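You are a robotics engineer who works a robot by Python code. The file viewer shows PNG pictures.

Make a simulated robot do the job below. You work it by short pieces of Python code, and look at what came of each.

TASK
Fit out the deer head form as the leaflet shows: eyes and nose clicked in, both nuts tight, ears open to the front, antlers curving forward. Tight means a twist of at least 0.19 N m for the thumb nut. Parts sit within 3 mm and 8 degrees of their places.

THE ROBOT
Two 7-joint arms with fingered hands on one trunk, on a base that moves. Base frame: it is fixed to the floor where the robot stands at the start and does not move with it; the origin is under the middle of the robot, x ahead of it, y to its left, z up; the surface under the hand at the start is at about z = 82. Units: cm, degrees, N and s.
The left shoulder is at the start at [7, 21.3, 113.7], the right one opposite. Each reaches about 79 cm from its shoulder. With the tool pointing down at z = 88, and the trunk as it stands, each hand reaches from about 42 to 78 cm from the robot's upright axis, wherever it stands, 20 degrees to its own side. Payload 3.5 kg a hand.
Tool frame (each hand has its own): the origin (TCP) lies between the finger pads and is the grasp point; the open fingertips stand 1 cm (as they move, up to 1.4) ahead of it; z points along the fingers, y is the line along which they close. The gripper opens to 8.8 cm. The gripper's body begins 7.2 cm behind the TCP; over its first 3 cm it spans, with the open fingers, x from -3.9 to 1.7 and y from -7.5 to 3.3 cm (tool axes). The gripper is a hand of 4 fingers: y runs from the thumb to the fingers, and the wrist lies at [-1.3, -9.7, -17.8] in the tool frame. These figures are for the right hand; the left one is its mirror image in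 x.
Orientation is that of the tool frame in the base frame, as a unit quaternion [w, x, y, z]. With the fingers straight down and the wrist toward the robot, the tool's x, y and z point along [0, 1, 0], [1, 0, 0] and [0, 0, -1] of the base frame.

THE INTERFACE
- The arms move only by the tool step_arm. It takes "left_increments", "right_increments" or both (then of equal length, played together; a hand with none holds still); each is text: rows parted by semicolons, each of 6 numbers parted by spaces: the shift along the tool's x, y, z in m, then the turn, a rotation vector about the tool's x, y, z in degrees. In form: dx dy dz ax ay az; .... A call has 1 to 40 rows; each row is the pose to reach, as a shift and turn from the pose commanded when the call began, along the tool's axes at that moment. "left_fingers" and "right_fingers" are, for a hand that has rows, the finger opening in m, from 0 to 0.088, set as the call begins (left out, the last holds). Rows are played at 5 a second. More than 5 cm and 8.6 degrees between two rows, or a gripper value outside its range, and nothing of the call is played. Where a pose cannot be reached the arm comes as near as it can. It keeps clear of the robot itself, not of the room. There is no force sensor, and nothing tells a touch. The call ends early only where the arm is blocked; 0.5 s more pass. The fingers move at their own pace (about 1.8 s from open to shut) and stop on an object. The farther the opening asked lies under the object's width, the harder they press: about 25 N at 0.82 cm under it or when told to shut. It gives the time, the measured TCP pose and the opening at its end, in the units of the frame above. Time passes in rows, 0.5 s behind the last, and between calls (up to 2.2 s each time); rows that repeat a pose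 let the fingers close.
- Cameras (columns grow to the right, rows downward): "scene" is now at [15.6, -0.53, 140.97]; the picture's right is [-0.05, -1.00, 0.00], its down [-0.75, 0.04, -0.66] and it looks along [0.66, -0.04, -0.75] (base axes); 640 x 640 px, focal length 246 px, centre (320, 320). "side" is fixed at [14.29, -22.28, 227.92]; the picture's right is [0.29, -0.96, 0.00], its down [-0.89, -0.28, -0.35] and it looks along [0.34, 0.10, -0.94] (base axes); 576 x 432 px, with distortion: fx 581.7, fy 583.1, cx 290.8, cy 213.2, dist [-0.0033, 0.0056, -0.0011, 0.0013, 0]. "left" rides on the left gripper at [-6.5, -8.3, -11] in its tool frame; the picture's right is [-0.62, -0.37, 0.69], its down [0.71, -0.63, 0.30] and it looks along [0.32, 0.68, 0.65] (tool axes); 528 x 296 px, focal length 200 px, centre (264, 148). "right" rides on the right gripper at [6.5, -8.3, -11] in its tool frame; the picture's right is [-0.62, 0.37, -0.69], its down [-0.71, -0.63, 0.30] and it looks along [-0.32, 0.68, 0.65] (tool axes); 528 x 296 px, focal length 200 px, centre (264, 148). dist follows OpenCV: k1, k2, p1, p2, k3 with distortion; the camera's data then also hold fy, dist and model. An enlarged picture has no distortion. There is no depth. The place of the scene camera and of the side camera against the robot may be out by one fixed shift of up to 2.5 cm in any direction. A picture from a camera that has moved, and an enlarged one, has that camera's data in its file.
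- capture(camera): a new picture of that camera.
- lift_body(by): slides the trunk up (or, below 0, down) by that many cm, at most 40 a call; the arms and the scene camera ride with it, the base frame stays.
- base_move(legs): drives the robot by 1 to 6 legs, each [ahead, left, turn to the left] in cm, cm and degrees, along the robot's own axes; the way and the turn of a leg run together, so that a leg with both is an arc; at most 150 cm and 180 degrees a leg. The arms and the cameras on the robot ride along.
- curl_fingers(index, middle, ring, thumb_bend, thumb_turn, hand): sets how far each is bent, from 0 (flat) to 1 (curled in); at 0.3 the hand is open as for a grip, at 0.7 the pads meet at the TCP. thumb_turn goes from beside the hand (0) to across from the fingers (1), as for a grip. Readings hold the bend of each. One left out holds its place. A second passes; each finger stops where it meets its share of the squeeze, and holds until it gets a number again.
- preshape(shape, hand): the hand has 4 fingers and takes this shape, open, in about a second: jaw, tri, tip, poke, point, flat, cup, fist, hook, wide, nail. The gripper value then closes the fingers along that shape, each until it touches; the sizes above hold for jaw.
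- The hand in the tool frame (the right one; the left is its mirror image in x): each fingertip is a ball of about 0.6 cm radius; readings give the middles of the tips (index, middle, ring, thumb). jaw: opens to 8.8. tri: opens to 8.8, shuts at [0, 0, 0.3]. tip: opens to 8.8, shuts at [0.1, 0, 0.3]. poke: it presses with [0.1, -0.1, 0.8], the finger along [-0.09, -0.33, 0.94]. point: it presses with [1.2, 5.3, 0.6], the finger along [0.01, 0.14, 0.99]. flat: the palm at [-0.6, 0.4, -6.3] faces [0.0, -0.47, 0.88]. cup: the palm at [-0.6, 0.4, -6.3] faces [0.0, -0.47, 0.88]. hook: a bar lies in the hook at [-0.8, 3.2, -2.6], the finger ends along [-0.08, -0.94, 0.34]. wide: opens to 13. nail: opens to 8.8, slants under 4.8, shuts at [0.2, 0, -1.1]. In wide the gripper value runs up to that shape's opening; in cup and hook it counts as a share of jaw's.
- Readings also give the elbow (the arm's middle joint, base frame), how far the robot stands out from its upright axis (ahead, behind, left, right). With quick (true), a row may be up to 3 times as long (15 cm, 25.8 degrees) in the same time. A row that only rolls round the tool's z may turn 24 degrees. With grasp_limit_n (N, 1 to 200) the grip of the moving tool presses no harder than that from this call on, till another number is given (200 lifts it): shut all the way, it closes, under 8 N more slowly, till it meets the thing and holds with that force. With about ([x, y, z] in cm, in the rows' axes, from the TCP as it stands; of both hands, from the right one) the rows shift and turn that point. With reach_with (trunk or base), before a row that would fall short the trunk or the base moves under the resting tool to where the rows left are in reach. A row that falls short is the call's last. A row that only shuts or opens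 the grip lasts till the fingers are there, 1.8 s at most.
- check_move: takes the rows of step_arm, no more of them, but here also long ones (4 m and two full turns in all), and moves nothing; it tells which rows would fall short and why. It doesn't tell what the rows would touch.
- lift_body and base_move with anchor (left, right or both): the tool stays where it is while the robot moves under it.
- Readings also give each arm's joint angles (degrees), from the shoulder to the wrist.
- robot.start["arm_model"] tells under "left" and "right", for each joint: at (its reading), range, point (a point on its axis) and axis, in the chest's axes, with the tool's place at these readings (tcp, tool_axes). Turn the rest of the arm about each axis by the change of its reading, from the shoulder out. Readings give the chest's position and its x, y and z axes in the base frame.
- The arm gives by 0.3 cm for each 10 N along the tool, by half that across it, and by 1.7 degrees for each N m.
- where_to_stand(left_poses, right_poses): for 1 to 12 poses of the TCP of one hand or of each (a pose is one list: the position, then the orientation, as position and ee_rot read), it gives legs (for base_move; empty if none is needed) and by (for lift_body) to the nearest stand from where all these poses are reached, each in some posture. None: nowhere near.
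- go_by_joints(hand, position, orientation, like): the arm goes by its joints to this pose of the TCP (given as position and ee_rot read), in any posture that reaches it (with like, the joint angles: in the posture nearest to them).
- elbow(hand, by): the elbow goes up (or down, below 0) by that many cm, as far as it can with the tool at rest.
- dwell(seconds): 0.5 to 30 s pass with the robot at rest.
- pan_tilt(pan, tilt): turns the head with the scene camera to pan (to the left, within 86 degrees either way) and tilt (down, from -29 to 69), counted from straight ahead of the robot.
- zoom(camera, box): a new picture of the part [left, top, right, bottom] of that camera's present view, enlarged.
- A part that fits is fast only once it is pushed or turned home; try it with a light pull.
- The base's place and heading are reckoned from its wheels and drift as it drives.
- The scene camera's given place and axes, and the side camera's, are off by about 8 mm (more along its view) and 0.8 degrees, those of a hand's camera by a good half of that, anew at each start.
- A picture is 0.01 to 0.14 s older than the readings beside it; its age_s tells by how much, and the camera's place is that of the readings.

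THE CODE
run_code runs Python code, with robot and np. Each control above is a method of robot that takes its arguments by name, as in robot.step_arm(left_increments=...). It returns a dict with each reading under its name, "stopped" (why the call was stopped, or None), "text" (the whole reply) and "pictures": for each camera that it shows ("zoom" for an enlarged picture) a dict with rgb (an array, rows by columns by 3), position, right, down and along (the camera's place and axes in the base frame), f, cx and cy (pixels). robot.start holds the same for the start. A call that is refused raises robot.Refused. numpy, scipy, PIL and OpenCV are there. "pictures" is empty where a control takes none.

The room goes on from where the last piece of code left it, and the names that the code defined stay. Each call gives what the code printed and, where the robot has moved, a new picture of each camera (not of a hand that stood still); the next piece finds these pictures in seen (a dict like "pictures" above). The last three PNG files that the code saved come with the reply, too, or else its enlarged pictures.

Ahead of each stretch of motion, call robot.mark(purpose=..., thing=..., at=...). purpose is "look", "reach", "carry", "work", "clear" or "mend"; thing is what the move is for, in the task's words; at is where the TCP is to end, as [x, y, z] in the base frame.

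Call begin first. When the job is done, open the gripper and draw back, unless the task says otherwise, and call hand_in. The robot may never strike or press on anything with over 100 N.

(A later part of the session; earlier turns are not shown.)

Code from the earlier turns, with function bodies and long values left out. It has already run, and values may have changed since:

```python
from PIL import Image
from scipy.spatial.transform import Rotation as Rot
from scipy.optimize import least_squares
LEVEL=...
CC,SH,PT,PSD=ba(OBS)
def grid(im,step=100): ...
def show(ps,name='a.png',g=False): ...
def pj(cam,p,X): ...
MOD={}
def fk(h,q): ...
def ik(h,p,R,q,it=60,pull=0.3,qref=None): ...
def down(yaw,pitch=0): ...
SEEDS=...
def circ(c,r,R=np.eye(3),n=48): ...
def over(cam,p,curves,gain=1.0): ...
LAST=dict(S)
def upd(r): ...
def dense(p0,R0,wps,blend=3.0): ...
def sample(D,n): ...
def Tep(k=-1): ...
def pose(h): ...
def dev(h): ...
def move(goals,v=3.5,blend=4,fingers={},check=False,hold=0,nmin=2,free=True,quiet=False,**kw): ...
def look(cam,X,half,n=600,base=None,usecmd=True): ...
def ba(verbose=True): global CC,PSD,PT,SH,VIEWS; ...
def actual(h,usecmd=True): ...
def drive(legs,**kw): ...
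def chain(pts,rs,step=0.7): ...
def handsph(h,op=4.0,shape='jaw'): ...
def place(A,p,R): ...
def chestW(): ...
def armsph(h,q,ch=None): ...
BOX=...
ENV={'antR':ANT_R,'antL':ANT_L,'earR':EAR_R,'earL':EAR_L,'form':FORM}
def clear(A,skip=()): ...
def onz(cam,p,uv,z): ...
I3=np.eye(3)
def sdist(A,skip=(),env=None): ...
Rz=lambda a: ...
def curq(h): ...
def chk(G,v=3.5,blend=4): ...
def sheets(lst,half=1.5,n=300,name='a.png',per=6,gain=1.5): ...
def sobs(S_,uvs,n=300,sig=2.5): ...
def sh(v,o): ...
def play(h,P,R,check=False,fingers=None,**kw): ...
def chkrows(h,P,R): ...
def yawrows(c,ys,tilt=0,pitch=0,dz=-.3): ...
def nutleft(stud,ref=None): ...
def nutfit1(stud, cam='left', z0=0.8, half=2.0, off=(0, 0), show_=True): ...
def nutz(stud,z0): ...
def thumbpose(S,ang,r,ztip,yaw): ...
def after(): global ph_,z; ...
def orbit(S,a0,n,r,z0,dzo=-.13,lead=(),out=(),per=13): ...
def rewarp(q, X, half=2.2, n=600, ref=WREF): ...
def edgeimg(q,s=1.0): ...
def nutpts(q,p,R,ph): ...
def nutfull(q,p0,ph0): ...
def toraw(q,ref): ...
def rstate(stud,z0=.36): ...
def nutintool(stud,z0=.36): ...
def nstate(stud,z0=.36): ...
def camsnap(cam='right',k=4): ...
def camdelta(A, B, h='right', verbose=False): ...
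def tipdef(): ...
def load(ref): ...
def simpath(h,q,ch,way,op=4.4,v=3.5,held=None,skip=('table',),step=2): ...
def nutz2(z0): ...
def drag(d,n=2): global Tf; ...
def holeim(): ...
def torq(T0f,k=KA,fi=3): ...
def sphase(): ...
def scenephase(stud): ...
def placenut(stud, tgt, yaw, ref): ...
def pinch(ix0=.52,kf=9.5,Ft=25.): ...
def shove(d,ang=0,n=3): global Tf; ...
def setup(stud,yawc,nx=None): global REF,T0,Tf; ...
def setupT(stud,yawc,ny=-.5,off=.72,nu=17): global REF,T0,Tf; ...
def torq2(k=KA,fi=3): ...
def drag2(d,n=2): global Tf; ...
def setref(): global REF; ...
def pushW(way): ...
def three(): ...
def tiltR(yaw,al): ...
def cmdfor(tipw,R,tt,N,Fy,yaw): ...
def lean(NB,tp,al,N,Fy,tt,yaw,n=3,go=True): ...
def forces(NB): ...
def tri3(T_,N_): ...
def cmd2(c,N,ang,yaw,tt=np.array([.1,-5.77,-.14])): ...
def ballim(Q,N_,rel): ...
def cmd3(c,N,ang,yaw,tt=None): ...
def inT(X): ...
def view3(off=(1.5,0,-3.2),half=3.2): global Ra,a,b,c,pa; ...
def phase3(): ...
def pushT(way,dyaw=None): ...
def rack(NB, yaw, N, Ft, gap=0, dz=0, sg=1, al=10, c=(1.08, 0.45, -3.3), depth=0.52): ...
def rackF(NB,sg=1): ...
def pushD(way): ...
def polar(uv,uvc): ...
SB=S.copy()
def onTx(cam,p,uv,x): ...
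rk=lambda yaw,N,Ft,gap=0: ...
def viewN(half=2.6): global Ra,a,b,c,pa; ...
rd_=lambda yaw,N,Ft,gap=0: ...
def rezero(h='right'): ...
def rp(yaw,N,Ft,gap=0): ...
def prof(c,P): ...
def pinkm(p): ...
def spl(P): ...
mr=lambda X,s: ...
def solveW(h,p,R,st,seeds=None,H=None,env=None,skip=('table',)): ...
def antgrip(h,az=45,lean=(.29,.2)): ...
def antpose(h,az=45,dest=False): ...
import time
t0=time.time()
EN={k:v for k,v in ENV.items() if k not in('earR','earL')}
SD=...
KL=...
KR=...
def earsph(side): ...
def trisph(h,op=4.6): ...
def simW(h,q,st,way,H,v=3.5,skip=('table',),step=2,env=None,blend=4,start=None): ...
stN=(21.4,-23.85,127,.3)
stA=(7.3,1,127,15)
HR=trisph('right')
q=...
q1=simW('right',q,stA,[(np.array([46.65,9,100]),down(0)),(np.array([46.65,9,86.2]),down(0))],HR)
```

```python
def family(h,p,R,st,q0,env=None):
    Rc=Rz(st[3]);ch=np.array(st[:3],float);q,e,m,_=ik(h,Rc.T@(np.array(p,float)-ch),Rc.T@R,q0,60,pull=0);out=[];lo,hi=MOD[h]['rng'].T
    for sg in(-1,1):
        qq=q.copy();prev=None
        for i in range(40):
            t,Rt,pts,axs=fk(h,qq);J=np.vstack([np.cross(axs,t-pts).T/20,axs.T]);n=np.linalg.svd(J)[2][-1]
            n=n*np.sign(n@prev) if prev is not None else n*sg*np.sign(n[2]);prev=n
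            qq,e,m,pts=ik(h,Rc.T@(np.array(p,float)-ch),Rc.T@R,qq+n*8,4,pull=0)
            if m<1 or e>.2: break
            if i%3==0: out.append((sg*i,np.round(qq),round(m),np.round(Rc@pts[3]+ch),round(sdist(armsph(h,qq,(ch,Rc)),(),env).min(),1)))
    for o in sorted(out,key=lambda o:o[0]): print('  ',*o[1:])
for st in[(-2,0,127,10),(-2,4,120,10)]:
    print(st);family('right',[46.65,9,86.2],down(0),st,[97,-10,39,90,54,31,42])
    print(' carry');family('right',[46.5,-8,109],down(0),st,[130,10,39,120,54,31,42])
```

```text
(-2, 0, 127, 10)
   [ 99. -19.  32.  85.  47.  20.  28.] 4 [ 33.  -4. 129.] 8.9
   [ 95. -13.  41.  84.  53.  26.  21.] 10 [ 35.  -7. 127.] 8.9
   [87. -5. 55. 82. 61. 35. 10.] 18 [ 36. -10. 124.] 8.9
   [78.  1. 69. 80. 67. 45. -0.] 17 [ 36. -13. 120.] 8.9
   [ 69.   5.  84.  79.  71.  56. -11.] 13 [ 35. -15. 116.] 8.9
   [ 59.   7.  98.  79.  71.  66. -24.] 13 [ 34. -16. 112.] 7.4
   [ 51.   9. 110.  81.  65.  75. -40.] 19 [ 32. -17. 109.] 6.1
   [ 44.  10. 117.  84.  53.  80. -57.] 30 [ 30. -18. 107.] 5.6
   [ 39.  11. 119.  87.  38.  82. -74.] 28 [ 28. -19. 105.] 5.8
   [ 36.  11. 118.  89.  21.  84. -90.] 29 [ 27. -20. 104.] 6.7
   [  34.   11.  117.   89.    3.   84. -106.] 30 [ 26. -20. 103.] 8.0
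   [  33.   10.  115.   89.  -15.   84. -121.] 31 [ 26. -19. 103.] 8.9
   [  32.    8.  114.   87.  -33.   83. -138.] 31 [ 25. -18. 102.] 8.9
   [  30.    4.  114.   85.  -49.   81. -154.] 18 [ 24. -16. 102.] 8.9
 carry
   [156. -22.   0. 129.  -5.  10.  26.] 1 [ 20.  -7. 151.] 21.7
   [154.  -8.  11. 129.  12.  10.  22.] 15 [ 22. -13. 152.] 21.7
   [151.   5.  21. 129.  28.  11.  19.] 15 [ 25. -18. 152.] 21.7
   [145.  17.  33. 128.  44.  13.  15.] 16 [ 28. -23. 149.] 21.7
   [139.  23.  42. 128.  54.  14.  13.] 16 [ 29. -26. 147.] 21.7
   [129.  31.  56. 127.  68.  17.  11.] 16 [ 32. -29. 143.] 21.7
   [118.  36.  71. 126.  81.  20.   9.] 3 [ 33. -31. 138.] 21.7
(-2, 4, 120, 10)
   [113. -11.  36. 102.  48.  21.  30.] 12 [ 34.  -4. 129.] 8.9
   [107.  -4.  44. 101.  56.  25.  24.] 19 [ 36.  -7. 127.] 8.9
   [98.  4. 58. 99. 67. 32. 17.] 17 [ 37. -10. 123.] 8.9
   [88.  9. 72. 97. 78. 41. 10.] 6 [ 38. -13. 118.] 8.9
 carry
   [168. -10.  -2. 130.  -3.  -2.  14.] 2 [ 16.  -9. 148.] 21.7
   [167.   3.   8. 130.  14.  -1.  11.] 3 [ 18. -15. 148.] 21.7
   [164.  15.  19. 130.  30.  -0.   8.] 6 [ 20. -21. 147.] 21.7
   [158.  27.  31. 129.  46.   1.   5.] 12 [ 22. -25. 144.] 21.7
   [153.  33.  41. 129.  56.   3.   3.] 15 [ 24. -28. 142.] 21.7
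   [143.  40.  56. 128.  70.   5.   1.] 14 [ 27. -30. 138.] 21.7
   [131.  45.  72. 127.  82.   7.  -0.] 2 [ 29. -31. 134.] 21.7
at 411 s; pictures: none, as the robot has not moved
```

```python
stA=(-1.7,2,127,10);p0,R0=pose('right');D=down(100)
pu=p0+D@[3.0,-.4,0];print(p0,pu)
for pe,ye in[([64,-46,114],20),([70,-50,116],0)]:
    print(pe,ye)
    q=simW('right',curq('right'),stN,[(pu+[-.3,-.5,3.5],tiltR(100,15)),(pu+[2,-4,8],tiltR(85,12)),(np.array(pe,float),down(ye))],HR,start=(pu,R0),step=3)
    print('after drive',Rz(10)@fk('right',q)[0]+np.array(stA[:3]))
    q1=simW('right',q,stA,[(np.array([47,4,110]),down(0)),(np.array([46.65,8,96]),down(0)),(np.array([46.65,9,92]),down(0)),(np.array([46.65,9,86.2]),down(0))],HR,step=3)
```

```text
[ 55.27 -36.35 101.78] [ 52.39 -37.27 101.78]
[64, -46, 114] 20
  1 [ 52. -37. 103.] [ 132.   12.  -20.  129.  -56.  -26. -109.] err 0.0 mg 15 elb [ 51. -52. 144.] hand plate 0.5 arm plate 12.4
  4 [ 55. -41. 110.] [150.  13. -30. 134. -54. -27. -95.] err 0.0 mg 10 elb [ 44. -53. 150.] hand plate 3.6 arm plate 20.6
  7 [ 58. -43. 111.] [156.   8. -32. 136. -53. -14. -75.] err 0.0 mg 8 elb [ 42. -51. 152.] hand plate 4.2 arm plate 22.7
  10 [ 62. -45. 113.] [159.  -2. -32. 136. -48.  -3. -50.] err 0.0 mg 8 elb [ 41. -46. 154.] hand plate 6.3 arm plate 23.8
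  13 [ 64. -46. 114.] [160. -10. -29. 134. -41.   1. -28.] err 0.0 mg 10 elb [ 40. -41. 154.] hand plate 8.8 arm plate 24.2
after drive [ 44.02 -12.66 114.  ]
  1 [ 44. -12. 114.] [160. -12. -26. 134. -38.   3. -23.] err 0.0 mg 10 elb [ 20. -11. 154.] hand antR 7.8 arm antR 26.5
  4 [ 46.  -2. 112.] [161. -21.   3. 129. -10.   7.  16.] err 0.0 mg 2 elb [ 18.  -5. 152.] hand antR 8.4 arm antR 24.1
  7 [ 47.   5. 107.] [147. -19.  26. 116.  23.   2.  37.] err 0.0 mg 4 elb [ 24.  -4. 149.] hand antR 9.1 arm antR 21.3
  10 [47.  8. 97.] [123. -18.  32. 106.  40.  13.  36.] err 0.0 mg 5 elb [ 31.  -3. 140.] hand earL 6.0 arm antL 14.3
  13 [47.  9. 87.] [102. -16.  33.  92.  47.  23.  29.] err 0.0 mg 7 elb [ 34.  -3. 131.] hand earL 1.0 arm antL 9.1
  14 [47.  9. 86.] [ 99. -15.  34.  89.  48.  24.  27.] err 0.0 mg 8 elb [ 35.  -4. 129.] hand erack 0.6 arm antL 8.9
[70, -50, 116] 0
  1 [ 52. -37. 103.] [ 133.   12.  -20.  129.  -56.  -26. -109.] err 0.0 mg 15 elb [ 51. -52. 144.] hand plate 0.6 arm plate 12.5
  4 [ 55. -42. 110.] [151.  14. -30. 134. -54. -27. -94.] err 0.0 mg 10 elb [ 44. -53. 151.] hand plate 3.7 arm plate 20.8
  7 [ 59. -44. 112.] [155.  10. -33. 133. -53. -15. -73.] err 0.0 mg 11 elb [ 42. -52. 152.] hand plate 4.7 arm plate 23.2
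  10 [ 64. -47. 114.] [157.   1. -33. 131. -48.  -4. -47.] err 0.0 mg 13 elb [ 42. -47. 153.] hand plate 8.6 arm plate 24.5
  13 [ 68. -49. 115.] [157. -10. -30. 125. -36.  -0. -15.] err 0.0 mg 13 elb [ 42. -41. 153.] hand plate 12.2 arm plate 25.4
  15 [ 70. -50. 116.] [157. -12. -28. 122. -29.  -2.  -3.] err 0.0 mg 11 elb [ 42. -40. 153.] hand plate 13.5 arm form 25.7
after drive [ 50.61 -15.59 116.  ]
  1 [ 50. -14. 116.] [158. -13. -25. 123. -27.  -1.  -1.] err 0.0 mg 10 elb [ 21. -10. 153.] hand antR 6.8 arm antR 25.6
  4 [ 49.  -6. 113.] [160. -19.  -3. 125. -10.   2.  18.] err 0.0 mg 4 elb [ 19.  -6. 152.] hand antR 5.2 arm antR 23.3
  7 [ 47.   4. 110.] [153. -19.  23. 118.  17.  -1.  35.] err 0.0 mg 4 elb [ 21.  -5. 151.] hand antR 9.7 arm antR 23.5
  10 [ 47.   7. 100.] [131. -17.  31. 110.  36.  10.  36.] err 0.0 mg 6 elb [ 29.  -4. 143.] hand antR 7.8 arm antR 16.7
  13 [47.  9. 90.] [108. -17.  33.  96.  46.  20.  32.] err 0.0 mg 6 elb [ 34.  -3. 133.] hand earL 1.4 arm antL 9.9
  15 [47.  9. 86.] [ 99. -15.  34.  89.  48.  25.  27.] err 0.0 mg 8 elb [ 35.  -4. 129.] hand erack 0.6 arm antL 8.9
at 411 s; pictures: none, as the robot has not moved
```

```python
robot.mark(purpose='clear',thing='first thumb nut',at=[64,-46,114])
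def rowsfrom(p0,R0,way,v=3.5,blend=4,dr=8.2):
    D=dense(p0,R0,way,blend);n=2
    while True:
        P,R=sample(D,n);Pa=np.vstack([p0,P]);Ra=np.concatenate([[R0],R])
        if np.linalg.norm(np.diff(Pa,axis=0),axis=1).max()<=v and max(np.degrees(Rot.from_matrix(Ra[i].T@Ra[i+1]).magnitude()) for i in range(n))<=dr: return P,R
        n+=1
P2,R2=rowsfrom(pu,R0,[(pu+[-.3,-.5,3.5],tiltR(100,15)),(pu+[2,-4,8],tiltR(85,12)),(np.array([64,-46,114.]),down(20))])
P=np.vstack([p0+(pu-p0)*np.array([.3,.6,.85,1])[:,None],P2]);Rr=np.concatenate([[R0]*4,R2])
print(chkrows('right',P,Rr));play('right',P,Rr)
upd(robot.preshape(shape='tri',hand='right'));print(LAST['right_fingertips'],LAST['right_shape'],dev('right'))
S=PT['studF_top'];pF=phase3();i1=over('scene',look('scene',[60.7,-36.55,104],7,600),[],1.4);S=SB;print(pF,phase3());show([i1,over('left',look('left',[60.7,-36.55,104],7,600),[],1.4)])
```

```text
every row is in reach
right 17 rows 4.0 s; at [ 64. -46. 114.] yaw 20 dev [ 0.04 -0.11  0.  ] [0.04 0.25 0.21] open 6.87 q [161. -12. -29. 136. -42.   1. -28.]
[[0.66, 4.75, 0.28], [-0.7, 4.92, 0.36], [-2.09, -0.59, -4.73], [0.14, -4.97, 0.11]] tri (array([ 0.07, -0.11,  0.  ]), array([0.04, 0.25, 0.05]))
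[np.float64(23.6), np.float64(25.0), np.float64(24.3)] [np.float64(16.5), np.float64(17.4), np.float64(18.1)]
at 416 s; pictures: scene, right, left, side, a.png
```

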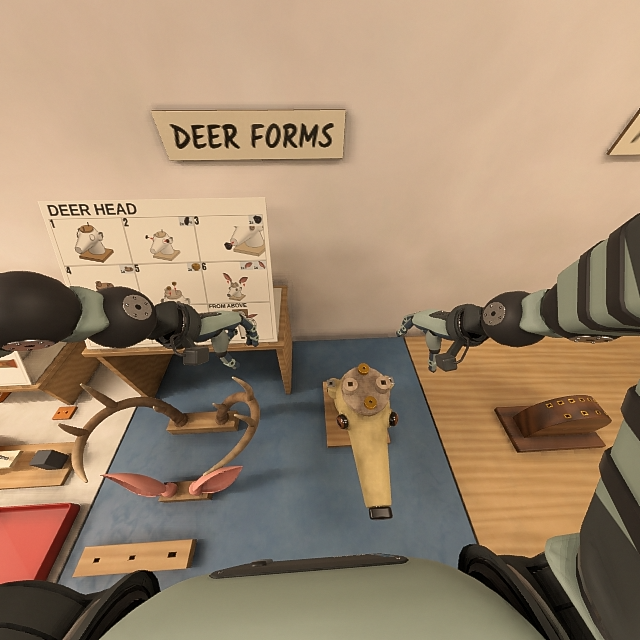

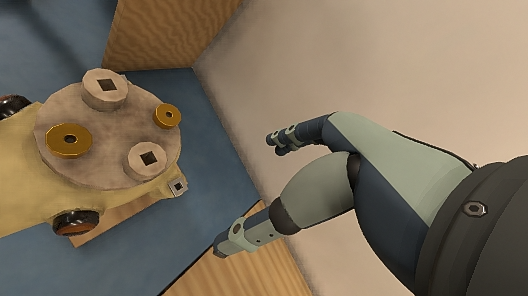

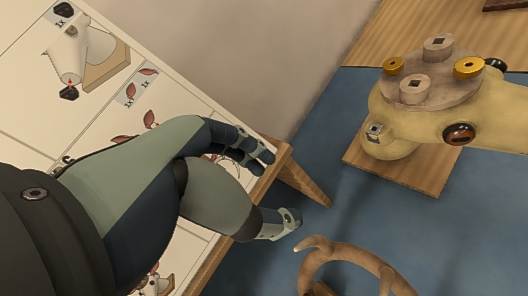

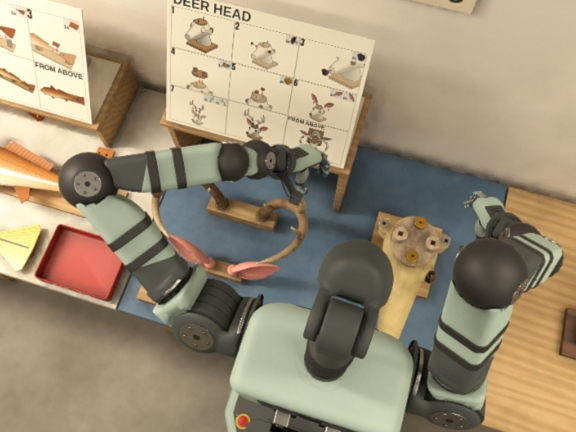

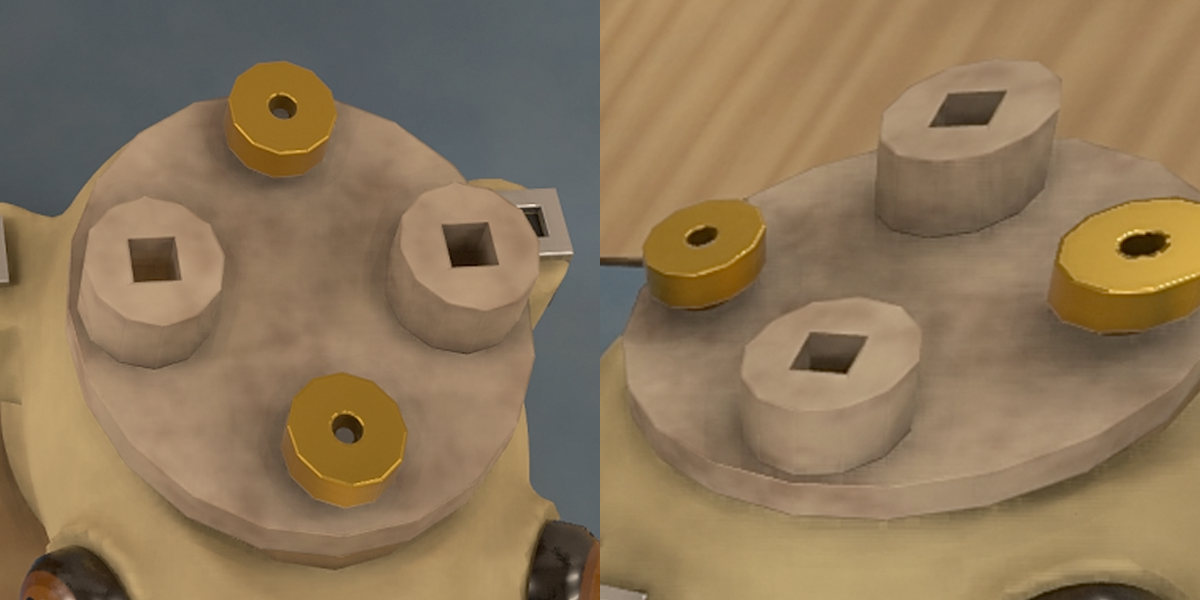

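```python
PT['bossL']=np.array([60.75,-32.9,106.14]);PT['bossR']=np.array([60.75,-40.12,106.14])
lst=[('scene','bossL'),('scene','bossR'),('scene','earL'),('scene','earR'),('side','bossL'),('side','bossR'),('left','bossL'),('left','bossR'),('left','earL'),('right','bossL'),('right','bossR'),('right','earR')]
SS=sheets(lst,1.4,n=300,per=4)
```

```text
at 416 s; pictures: a.png
```

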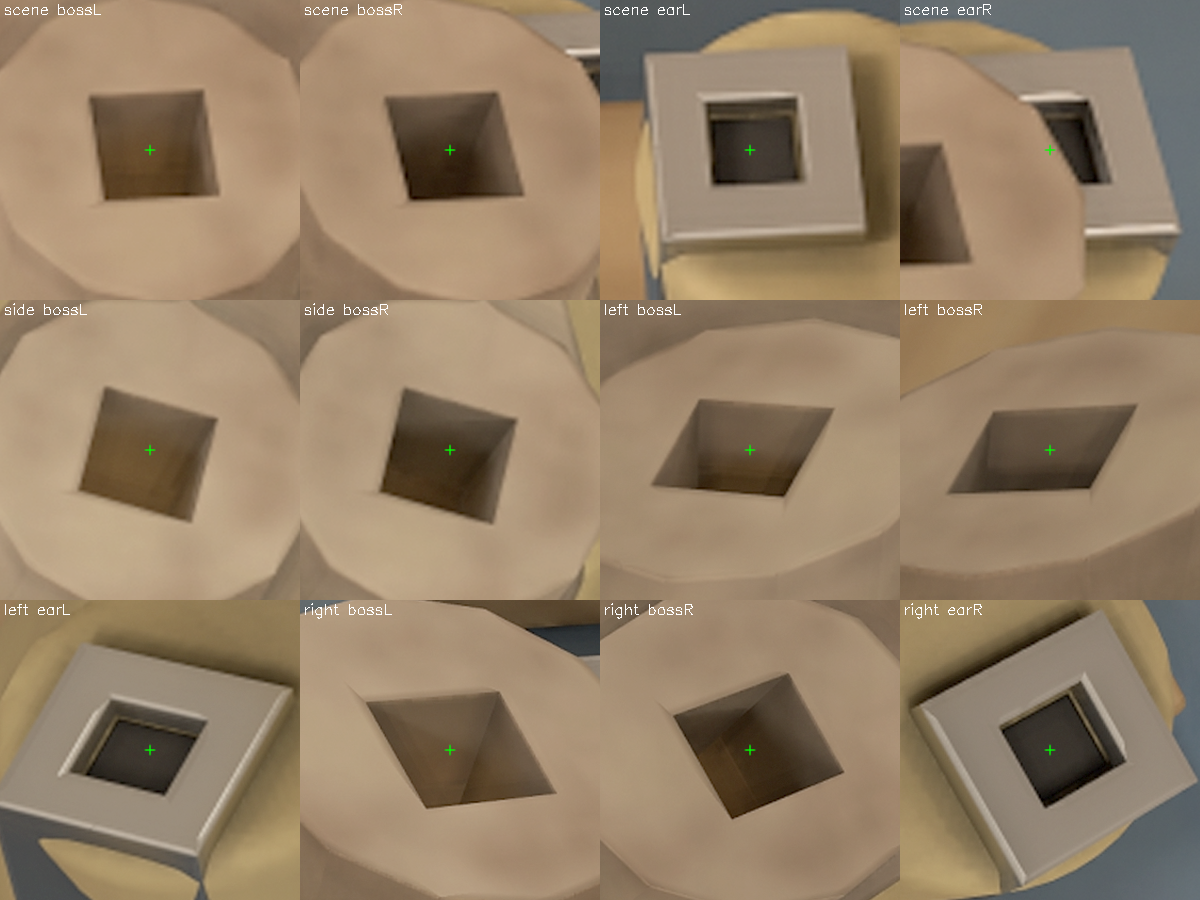

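```python
sobs(SS,[(154,145.5),(454,146),(754,140),None,(148,454),(448.5,455.5),(742.5,447),(1042.5,449),(136,745.5),(462,748.5),(760,745),(1064,743)])
LEVEL.append(['bossL','bossR']);ba(False)
for k in('bossL','bossR','earL','earR'): print(k,PT[k],PSD[k])
def sq(i,cs,z):
    (cam,k),p=SS[i];X=np.array([onz(cam,p,(u%300,v%300),z) for u,v in cs]);e=np.roll(X,-1,0)-X
    print(cam,k,X.mean(0),'sides',np.linalg.norm(e,axis=1),'turn',((np.degrees(np.arctan2(e[:,1],e[:,0]))+45)%90-45))
sq(0,[(89,96),(204,91),(219,195),(104,200)],PT['bossL'][2]);sq(1,[(385,97),(498,92),(524,195),(410,201)],PT['bossR'][2]);sq(10,[(674,715),(789,673),(844,772),(732,819)],PT['bossR'][2])
sq(2,[(645,54),(848,46),(866,232),(665,238)],PT['earL'][2]);sq(11,[(1003,729),(1082,681),(1125,760),(1045,807)],PT['earR'][2]);sq(11,[(913,708),(1100,612),(1196,781),(1022,886)],PT['earR'][2])
```

```text
rms 0.53 stand [ 0.37 -0.33 -0.25] [0.07 0.09 0.09]
  out arackFL ('left', 0) [-3.11 -0.78]
  out R0t ('right', 0) [ 0.37 -2.52]
  out baseFL ('left', 8.4) [-4.08 -0.37]
bossL [ 60.7  -32.9  106.15] [0.07 0.06 0.06]
bossR [ 60.7  -40.11 106.15] [0.07 0.06 0.06]
earL [ 64.7  -29.25  99.47] [0.06 0.05 0.05]
earR [ 64.74 -43.88  99.46] [0.07 0.06 0.05]
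scene bossL [ 60.71 -32.9  106.15] sides [1.09 1.06 1.07 1.06] turn [-0.25 -0.67 -0.29  0.11]
scene bossR [ 60.7  -40.12 106.15] sides [1.07 1.06 1.07 1.07] turn [-0.2  -0.23  0.27 -0.09]
right bossR [ 60.72 -40.11 106.15] sides [1.07 1.07 1.07 1.08] turn [-0.14 -0.29  0.14 -0.43]
scene earL [ 64.69 -29.27  99.47] sides [1.92 1.91 1.86 1.89] turn [-0.48 -0.34 -1.13  1.48]
right earR [ 64.74 -43.89  99.46] sides [0.86 0.85 0.86 0.82] turn [ 2.71 -0.6   0.45 -0.98]
right earR [ 64.7  -43.88  99.46] sides [1.93 1.87 1.88 1.9 ] turn [-0.54  0.52  0.26  2.01]
at 416 s; pictures: none, as the robot has not moved
```

```python
def baseW():
    Rt,t=Tep();x,y,hd=LAST['robot x, y, heading'];p=Rt@np.array([x,y,0])+t;return p[0],p[1],hd+np.degrees(np.arctan2(Rt[1,0],Rt[0,0]))
def legto(x,y,hd):
    bx,by,bh=baseW();d=Rz(-bh)[:2,:2]@np.array([x-bx,y-by]);th=np.radians(hd-bh)
    V=np.eye(2) if abs(th)<1e-4 else np.array([[np.sin(th),-(1-np.cos(th))],[1-np.cos(th),np.sin(th)]])/th
    a_=np.linalg.solve(V,d);return [round(float(a_[0]),2),round(float(a_[1]),2),round(float(hd-bh),2)]
def drivecheck(leg,Hs,extra={},skip=('table',)):
    bx,by,bh=baseW();A={h:np.vstack([place(Hs[h],*pose(h)),armsph(h,curq(h))]) for h in Hs};worst={}
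    for f in np.linspace(0,1,15):
        th=np.radians(leg[2]*f);V=np.eye(2) if abs(th)<1e-4 else np.array([[np.sin(th),-(1-np.cos(th))],[1-np.cos(th),np.sin(th)]])/th
        d=Rz(bh)[:2,:2]@V@(np.array(leg[:2])*f);o=np.array([bx,by,0])
        for h in A:
            B=np.c_[(A[h][:,:3]-o)@Rz(leg[2]*f).T+o+np.r_[d,0],A[h][:,3]]
            for k,v in clear(B,skip).items():
                if v<worst.get((h,k),(99,))[0]: worst[(h,k)]=(round(float(v),1),round(f,2))
    print({k:v for k,v in worst.items() if v[0]<7});print('end',{h:(pose(h)[0]-o)@Rz(leg[2]).T+o+np.r_[d,0] for h in A})
leg=legto(-2,4,15);print(baseW(),leg);drivecheck(leg,dict(left=trisph('left',4),right=trisph('right',8.8)))
```

```text
(np.float64(21.348928089714924), np.float64(-23.89746685991338), np.float64(0.34826882416870897)) [-19.47, 30.85, 14.65]
{('left', 'antR'): (5.7, np.float64(0.14)), ('left', 'leaflet'): (4.1, np.float64(0.0)), ('right', 'antR'): (4.5, np.float64(0.86)), ('right', 'plate'): (6.9, np.float64(0.29))}
end {'left': array([ 34.84,  25.43, 117.01]), 'right': array([ 44.8,  -6.6, 114. ])}
at 416 s; pictures: none, as the robot has not moved
```

```python
robot.mark(purpose='reach',thing='left ear',at=[46.65,9,86.2])
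drive([leg]);print(baseW())
lst=[('scene',k) for k in('bossL','bossR','earL','hole1','rackFR','arackFR','erackFR','erackFL')]
ok=[]
for c_,k in lst+[('right',k) for k in('erackFR','erackFL','rackFR','hole1','arackFL')]+[('left',k) for k in('bossL','rackFR','hole1','erackFL')]:
    try: look(c_,PT[k],1.5,50);ok.append((c_,k))
    except Exception as e: pass
SS=sheets(ok,1.8,n=300,per=5);print(ok)
```

```text
base [-2.68, 3.53, 15.3]
(np.float64(-2.1917790614634183), np.float64(3.3062223535455404), np.float64(15.04826882416871))
[('scene', 'bossL'), ('scene', 'bossR'), ('scene', 'earL'), ('scene', 'hole1'), ('scene', 'rackFR'), ('scene', 'arackFR'), ('scene', 'erackFR'), ('scene', 'erackFL'), ('right', 'erackFR'), ('right', 'erackFL'), ('right', 'rackFR'), ('right', 'hole1'), ('right', 'arackFL'), ('left', 'rackFR'), ('left', 'hole1'), ('left', 'erackFL')]
at 419 s; pictures: scene, right, left, side, a.png
```

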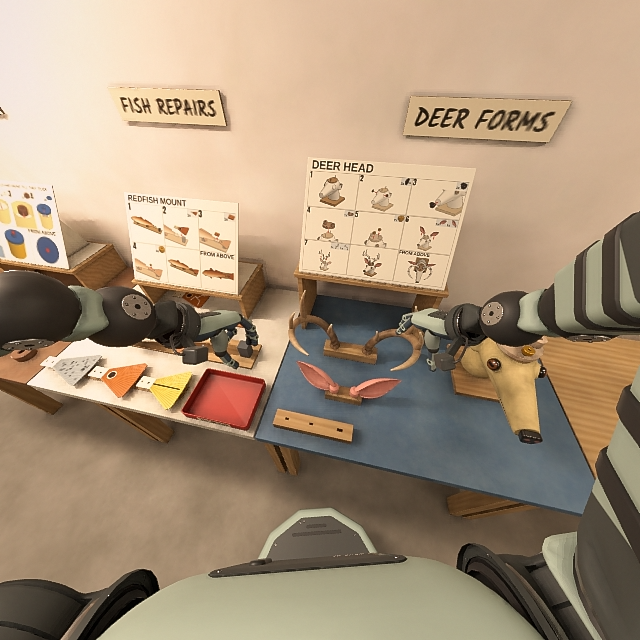

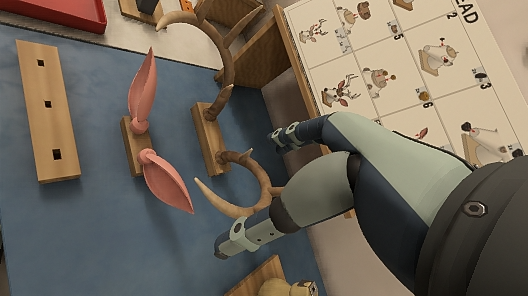

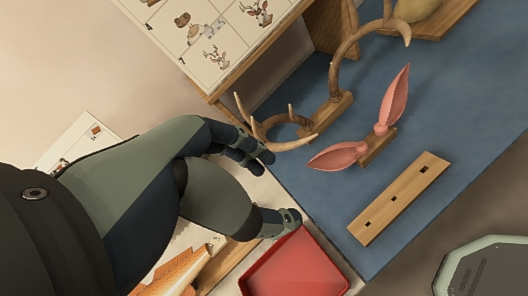

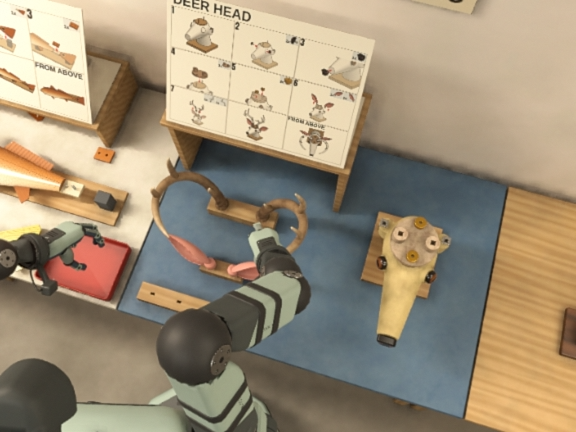

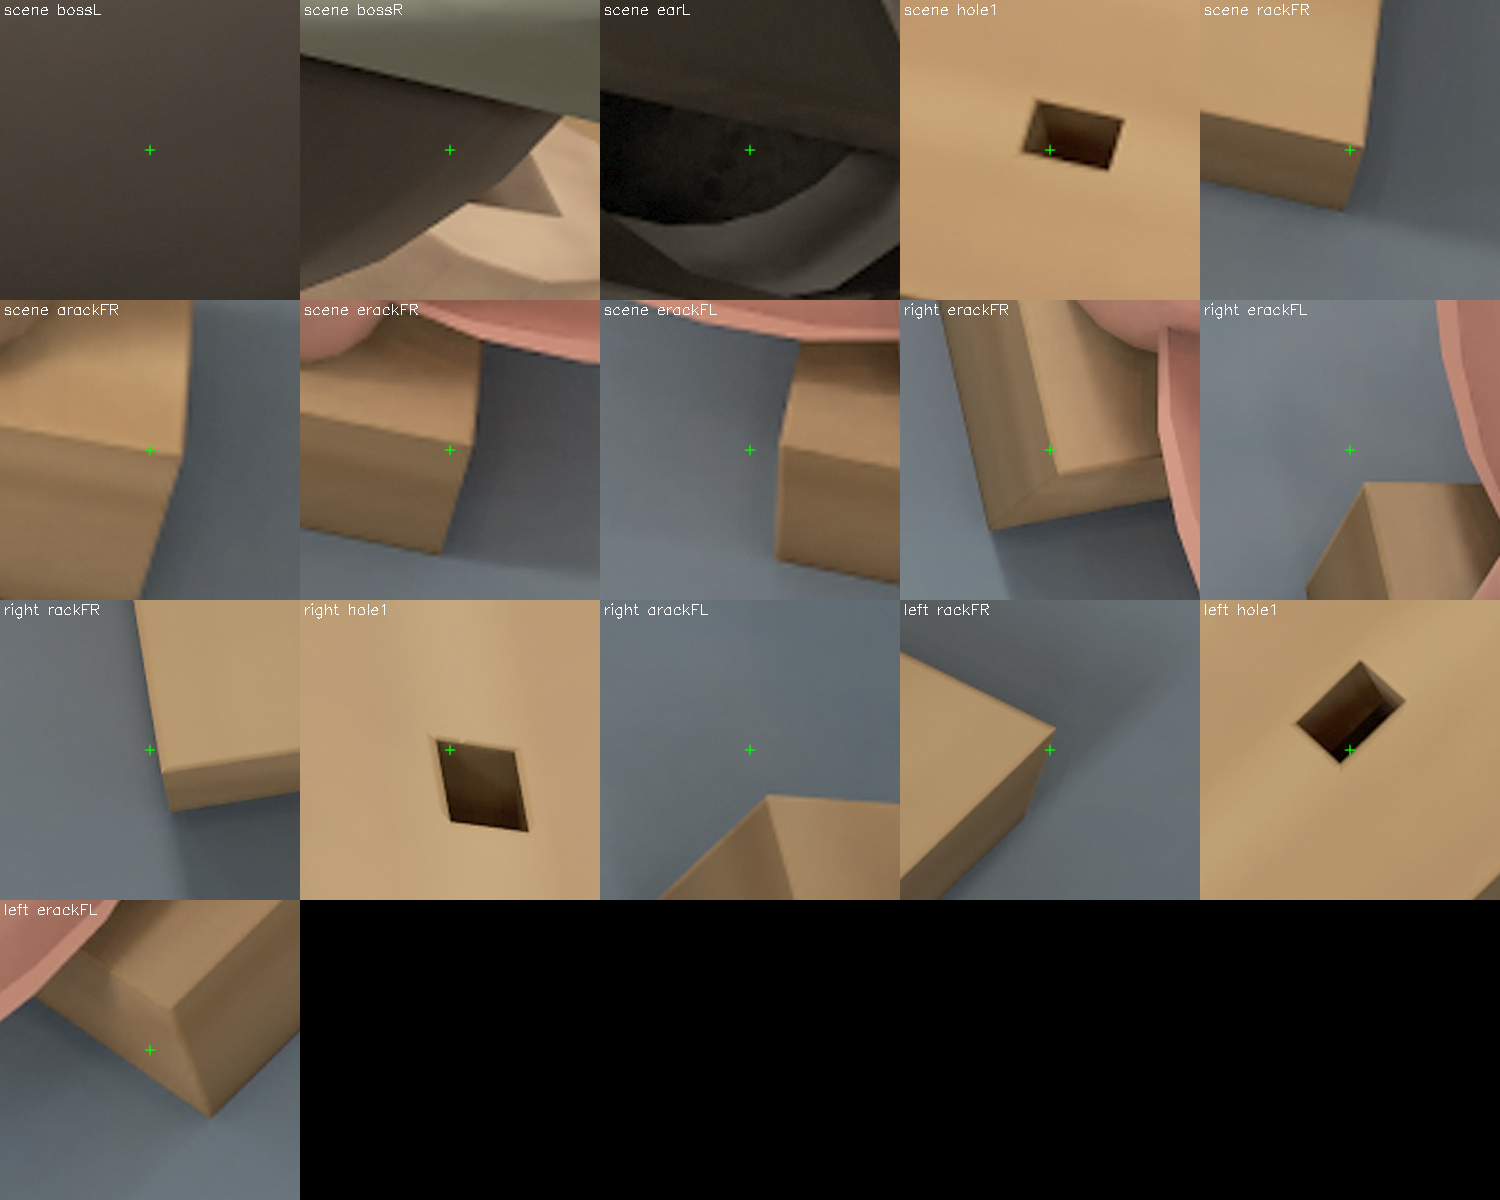

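```python
sobs(SS,[None,None,None,(1073,136),(1364,147),(183,457),(473,446),(780,444),(1059,474),(1365,483),(162,772),(482.5,786),(768,796),(1056,729),(1350.5,712.5),(171,1008)])
ba(False);print(baseW())
SS=sheets([('scene','earLtip'),('scene','earRtip'),('right','earLtip'),('right','earRtip'),('left','earLtip'),('left','earRtip'),('scene','baseFL'),('scene','baseFR')],1.2,n=300,per=4)
VE={c_:look(c_,[46.65,6,86.3],5.5,700) for c_ in('scene','right','left')}
show([over('right',VE['right'],[],1.3),over('left',VE['left'],[],1.4),over('scene',VE['scene'],[],1.3)],'b.png',g=True)
```

```text
rms 0.53 stand [ 0.37 -0.29  0.24] [0.08 0.1  0.09]
  out arackFL ('left', 0) [-3.1  -0.78]
  out R0t ('right', 0) [ 0.35 -2.65]
  out baseFL ('left', 8.4) [-4.14 -0.41]
(np.float64(-2.308174679427484), np.float64(3.2391398731610805), np.float64(15.542214382937518))
at 419 s; pictures: a.png
```

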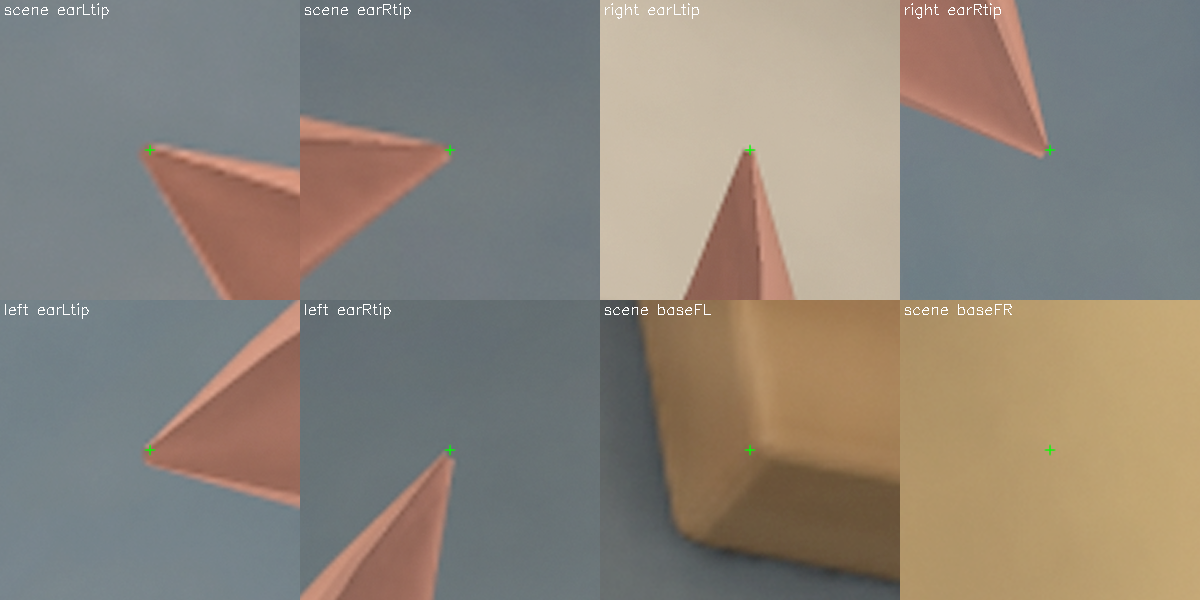

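```python
sobs(SS,[(146,150),(450,152),(749,149),(1046,153),(146,455),(452,455),None,None])
VE={}
for c_ in('scene','right','left'):
    for k,y in(('L',9),('R',3)): VE[c_,k]=look(c_,[46.65,y,86.3],2.6,480)
im=np.vstack([np.hstack([grid(over(c_,VE[c_,k],[],1.35)) for c_ in('right','left','scene')]) for k in'LR']);Image.fromarray(im).save('a.png')
```

```text
at 419 s; pictures: a.png
```

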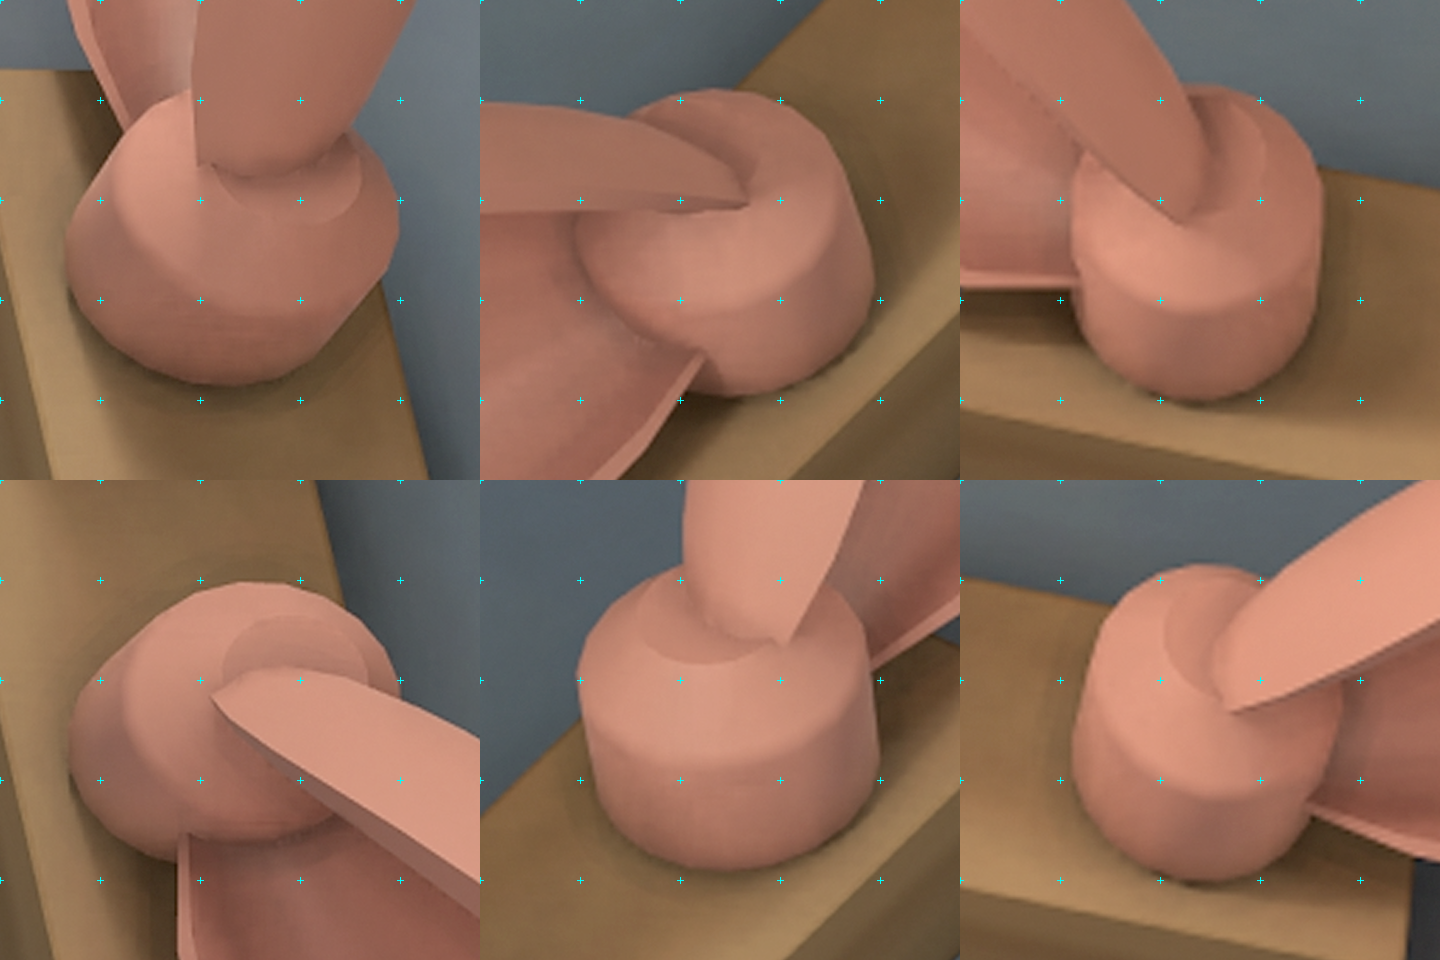

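```python
ba(False)
from scipy.spatial import ConvexHull
def stubpts(c,r,z0,z1,z2=None,R=I3,rt=.68):
    t=np.linspace(0,2*np.pi,48,endpoint=False);L=[np.c_[r*np.cos(t),r*np.sin(t),0*t+z] for z in(z0,z1)]
    if z2 is not None: L.append(np.c_[rt*np.cos(t),rt*np.sin(t),0*t+z2])
    return np.vstack(L)@R.T+c
def hulld(uv,pts):
    eq=ConvexHull(uv).equations;return (np.array(pts,float)@eq[:,:2].T+eq[:,2]).max(1)
SIL={('right','L'):[(66,250),(80,305),(140,362),(220,385),(290,370),(350,313),(393,255),(398,210),(375,160),(100,166),(140,115)],
('left','L'):[(160,108),(240,89),(310,107),(350,145),(375,215),(394,280),(375,340),(330,380),(260,396)],
('scene','L'):[(113,220),(115,320),(150,370),(230,401),(300,383),(352,325),(363,210),(340,135),(290,95)],
('right','R'):[(70,270),(95,195),(150,145),(210,108),(265,101),(330,120),(385,175),(100,340),(150,375)],
('left','R'):[(98,200),(120,140),(160,103),(108,290),(130,345),(190,380),(260,390),(340,368),(398,300),(392,200)],
('scene','R'):[(114,290),(130,205),(145,140),(190,97),(250,85),(135,350),(190,393),(250,402),(310,378),(345,335)]}
def f(x):
    out=[]
    for (c_,k),pts in SIL.items():
        c=np.r_[x[0:2] if k=='L' else x[2:4],0];out.append(hulld(pj(c_,VE[c_,k],stubpts(c,x[4],x[5],x[6])),pts))
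    return np.concatenate(out)
r=least_squares(f,[46.65,9,46.65,3,1.37,85,86.7],loss='soft_l1',f_scale=3);print(r.x,np.sqrt((r.fun**2).mean()));XS_=r.x
im=np.vstack([np.hstack([over(c_,VE[c_,k],[circ(np.r_[XS_[i:i+2],z],rr) for z,rr in((XS_[5],XS_[4]),(XS_[6],XS_[4]),(87.5,.68))],1.35) for c_ in('right','left','scene')]) for k,i in(('L',0),('R',2))]);Image.fromarray(im).save('a.png')
print(PT['earLtip'],PT['earRtip'],PT['erackFL'],PT['erackFR'])
```

```text
rms 0.52 stand [ 0.38 -0.29  0.25] [0.07 0.1  0.09]
  out arackFL ('left', 0) [-3.1  -0.78]
  out R0t ('right', 0) [ 0.34 -2.64]
  out baseFL ('left', 8.4) [-4.23 -0.38]
[46.58  9.04 46.6   2.94  1.33 85.33 87.36] 2.3790643876287394
[48.8  20.93 93.96] [48.83 -8.99 93.96] [44.77 11.48 85.14] [44.78  0.47 85.14]
at 419 s; pictures: a.png
```

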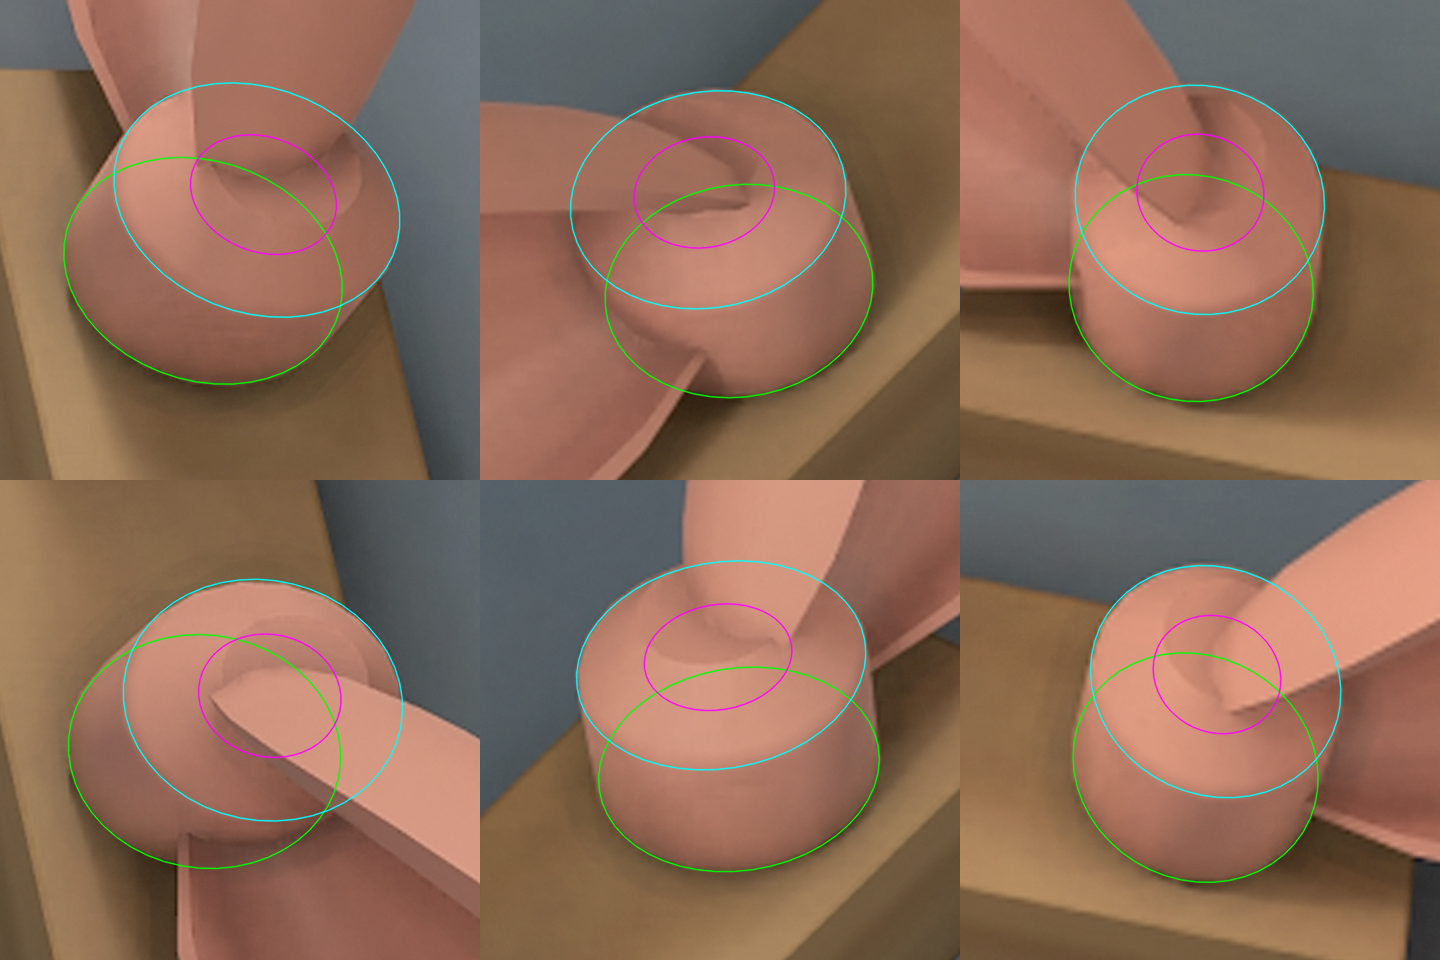

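```python
EL=np.array([46.58,9.04,85.14]);ER=np.array([46.60,2.94,85.14])
for k in('earL','earR'): ENV[k][:,2]+=np.where(ENV[k][:,3]>1,.35,.1)
BOX['erack']=([44.77,.47,81],[48.4,11.5,85.14])
def stW():
    c,Rc=chestW();return (*c,np.degrees(np.arctan2(Rc[1,0],Rc[0,0])))
way=[(np.array([47.5,3.5,109]),down(8)),(np.array([46.6,8.3,97]),down(0)),(EL+[0,0,4.6],down(0))]
q=simW('right',curq('right'),stW(),way,trisph('right',4.8),step=2)
out=chk({'right':way})
```

```text
1 [ 45.  -6. 114.] [161. -13. -26. 136. -39.   4. -24.] err 0.0 mg 8 elb [ 20.  -7. 154.] hand antR 8.9 arm antR 25.1
  3 [ 46.  -1. 112.] [159. -20. -12. 133. -25.  10.   1.] err 0.0 mg 3 elb [ 20.  -3. 152.] hand antR 8.5 arm antR 23.5
  5 [ 47.   3. 109.] [155. -20.   6. 126.   0.   8.  26.] err 0.0 mg 3 elb [ 21.  -2. 151.] hand antR 8.4 arm antR 22.2
  7 [ 47.   6. 103.] [142. -18.  17. 121.  19.  12.  36.] err 0.0 mg 5 elb [ 26.  -1. 147.] hand antR 8.1 arm antR 18.1
  9 [47.  8. 97.] [126. -17.  24. 113.  34.  16.  42.] err 0.0 mg 6 elb [ 31.   0. 142.] hand earL 5.7 arm antL 14.1
  11 [47.  9. 91.] [113. -14.  26. 105.  41.  22.  39.] err 0.0 mg 9 elb [ 34.   0. 136.] hand earL 1.9 arm antL 10.4
  12 [47.  9. 90.] [109. -13.  28. 103.  44.  23.  37.] err 0.0 mg 10 elb [ 35.  -0. 134.] hand earL 1.4 arm antL 9.8
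12 rows: every row is in reach
at 419 s; pictures: scene, side
```

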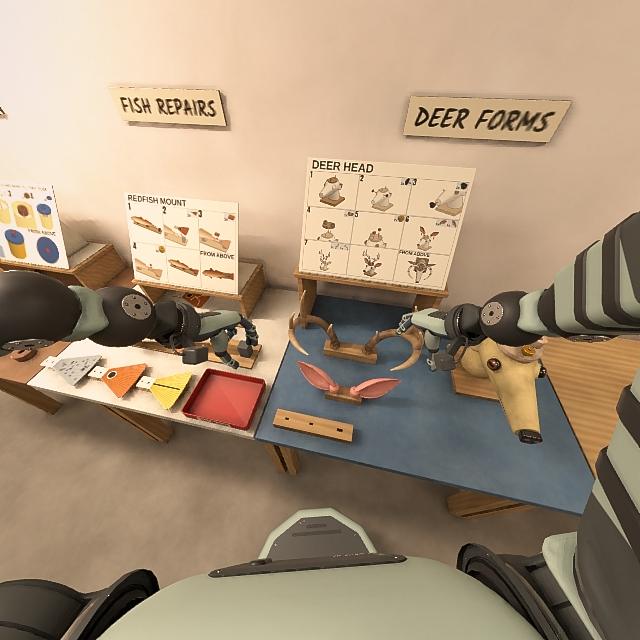

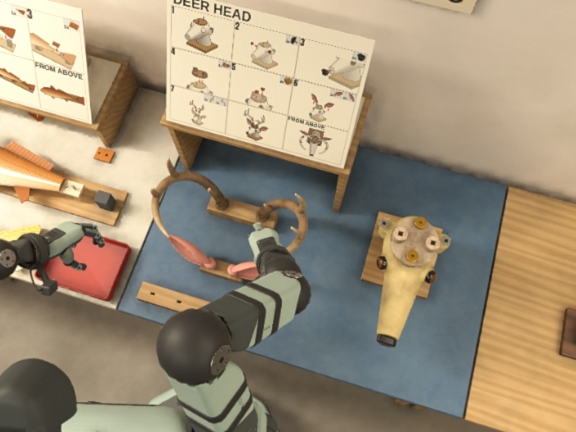

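```python
move({'right':way},fingers={'right':4.8},grasp_limit_n=16);print(LAST['right_joint angles'],LAST['right_fingertips'])
def earcurves(p,R=I3,side='L',peg=None):
    L=[circ(p+R@[0,0,z],r,R) for z,r in((.19,1.33),(2.22,1.33))]
    if peg: 
        for z in(0,-peg): L.append(p+np.array([[.4,.4,z],[.4,-.4,z],[-.4,-.4,z],[-.4,.4,z],[.4,.4,z]])@R.T)
    return L
def tipc(h):
    p,R=actual(h);return [p+R@np.array(t) for t in LAST[h+'_fingertips']]
def v3(X,half,cv,cams=('right','left','scene'),n=500,name='a.png'):
    global VV
    VV={};ims=[]
    for c_ in cams:
        try: VV[c_]=look(c_,X,half,n);ims.append(grid(over(c_,VV[c_],cv,1.35)))
        except Exception as e: print(c_,'not in view')
    Image.fromarray(np.hstack(ims)).save(name)
v3(EL+[0,0,2.5],4.5,earcurves(EL)+tipc('right'))
```

```text
right 12 rows; at [46.58  9.04 89.74] dev(tool) [ 0.04  0.2  -0.04] [ 0.08 -0.08 -0.25] open 4.78
[109.1, -12.3, 28.9, 103.0, 44.8, 24.0, 36.7] [[0.68, 2.93, 0.34], [-0.73, 2.93, 0.32], [-2.1, -0.63, -4.61], [0.02, -2.99, 0.36]]
at 423 s; pictures: scene, right, side, a.png
```

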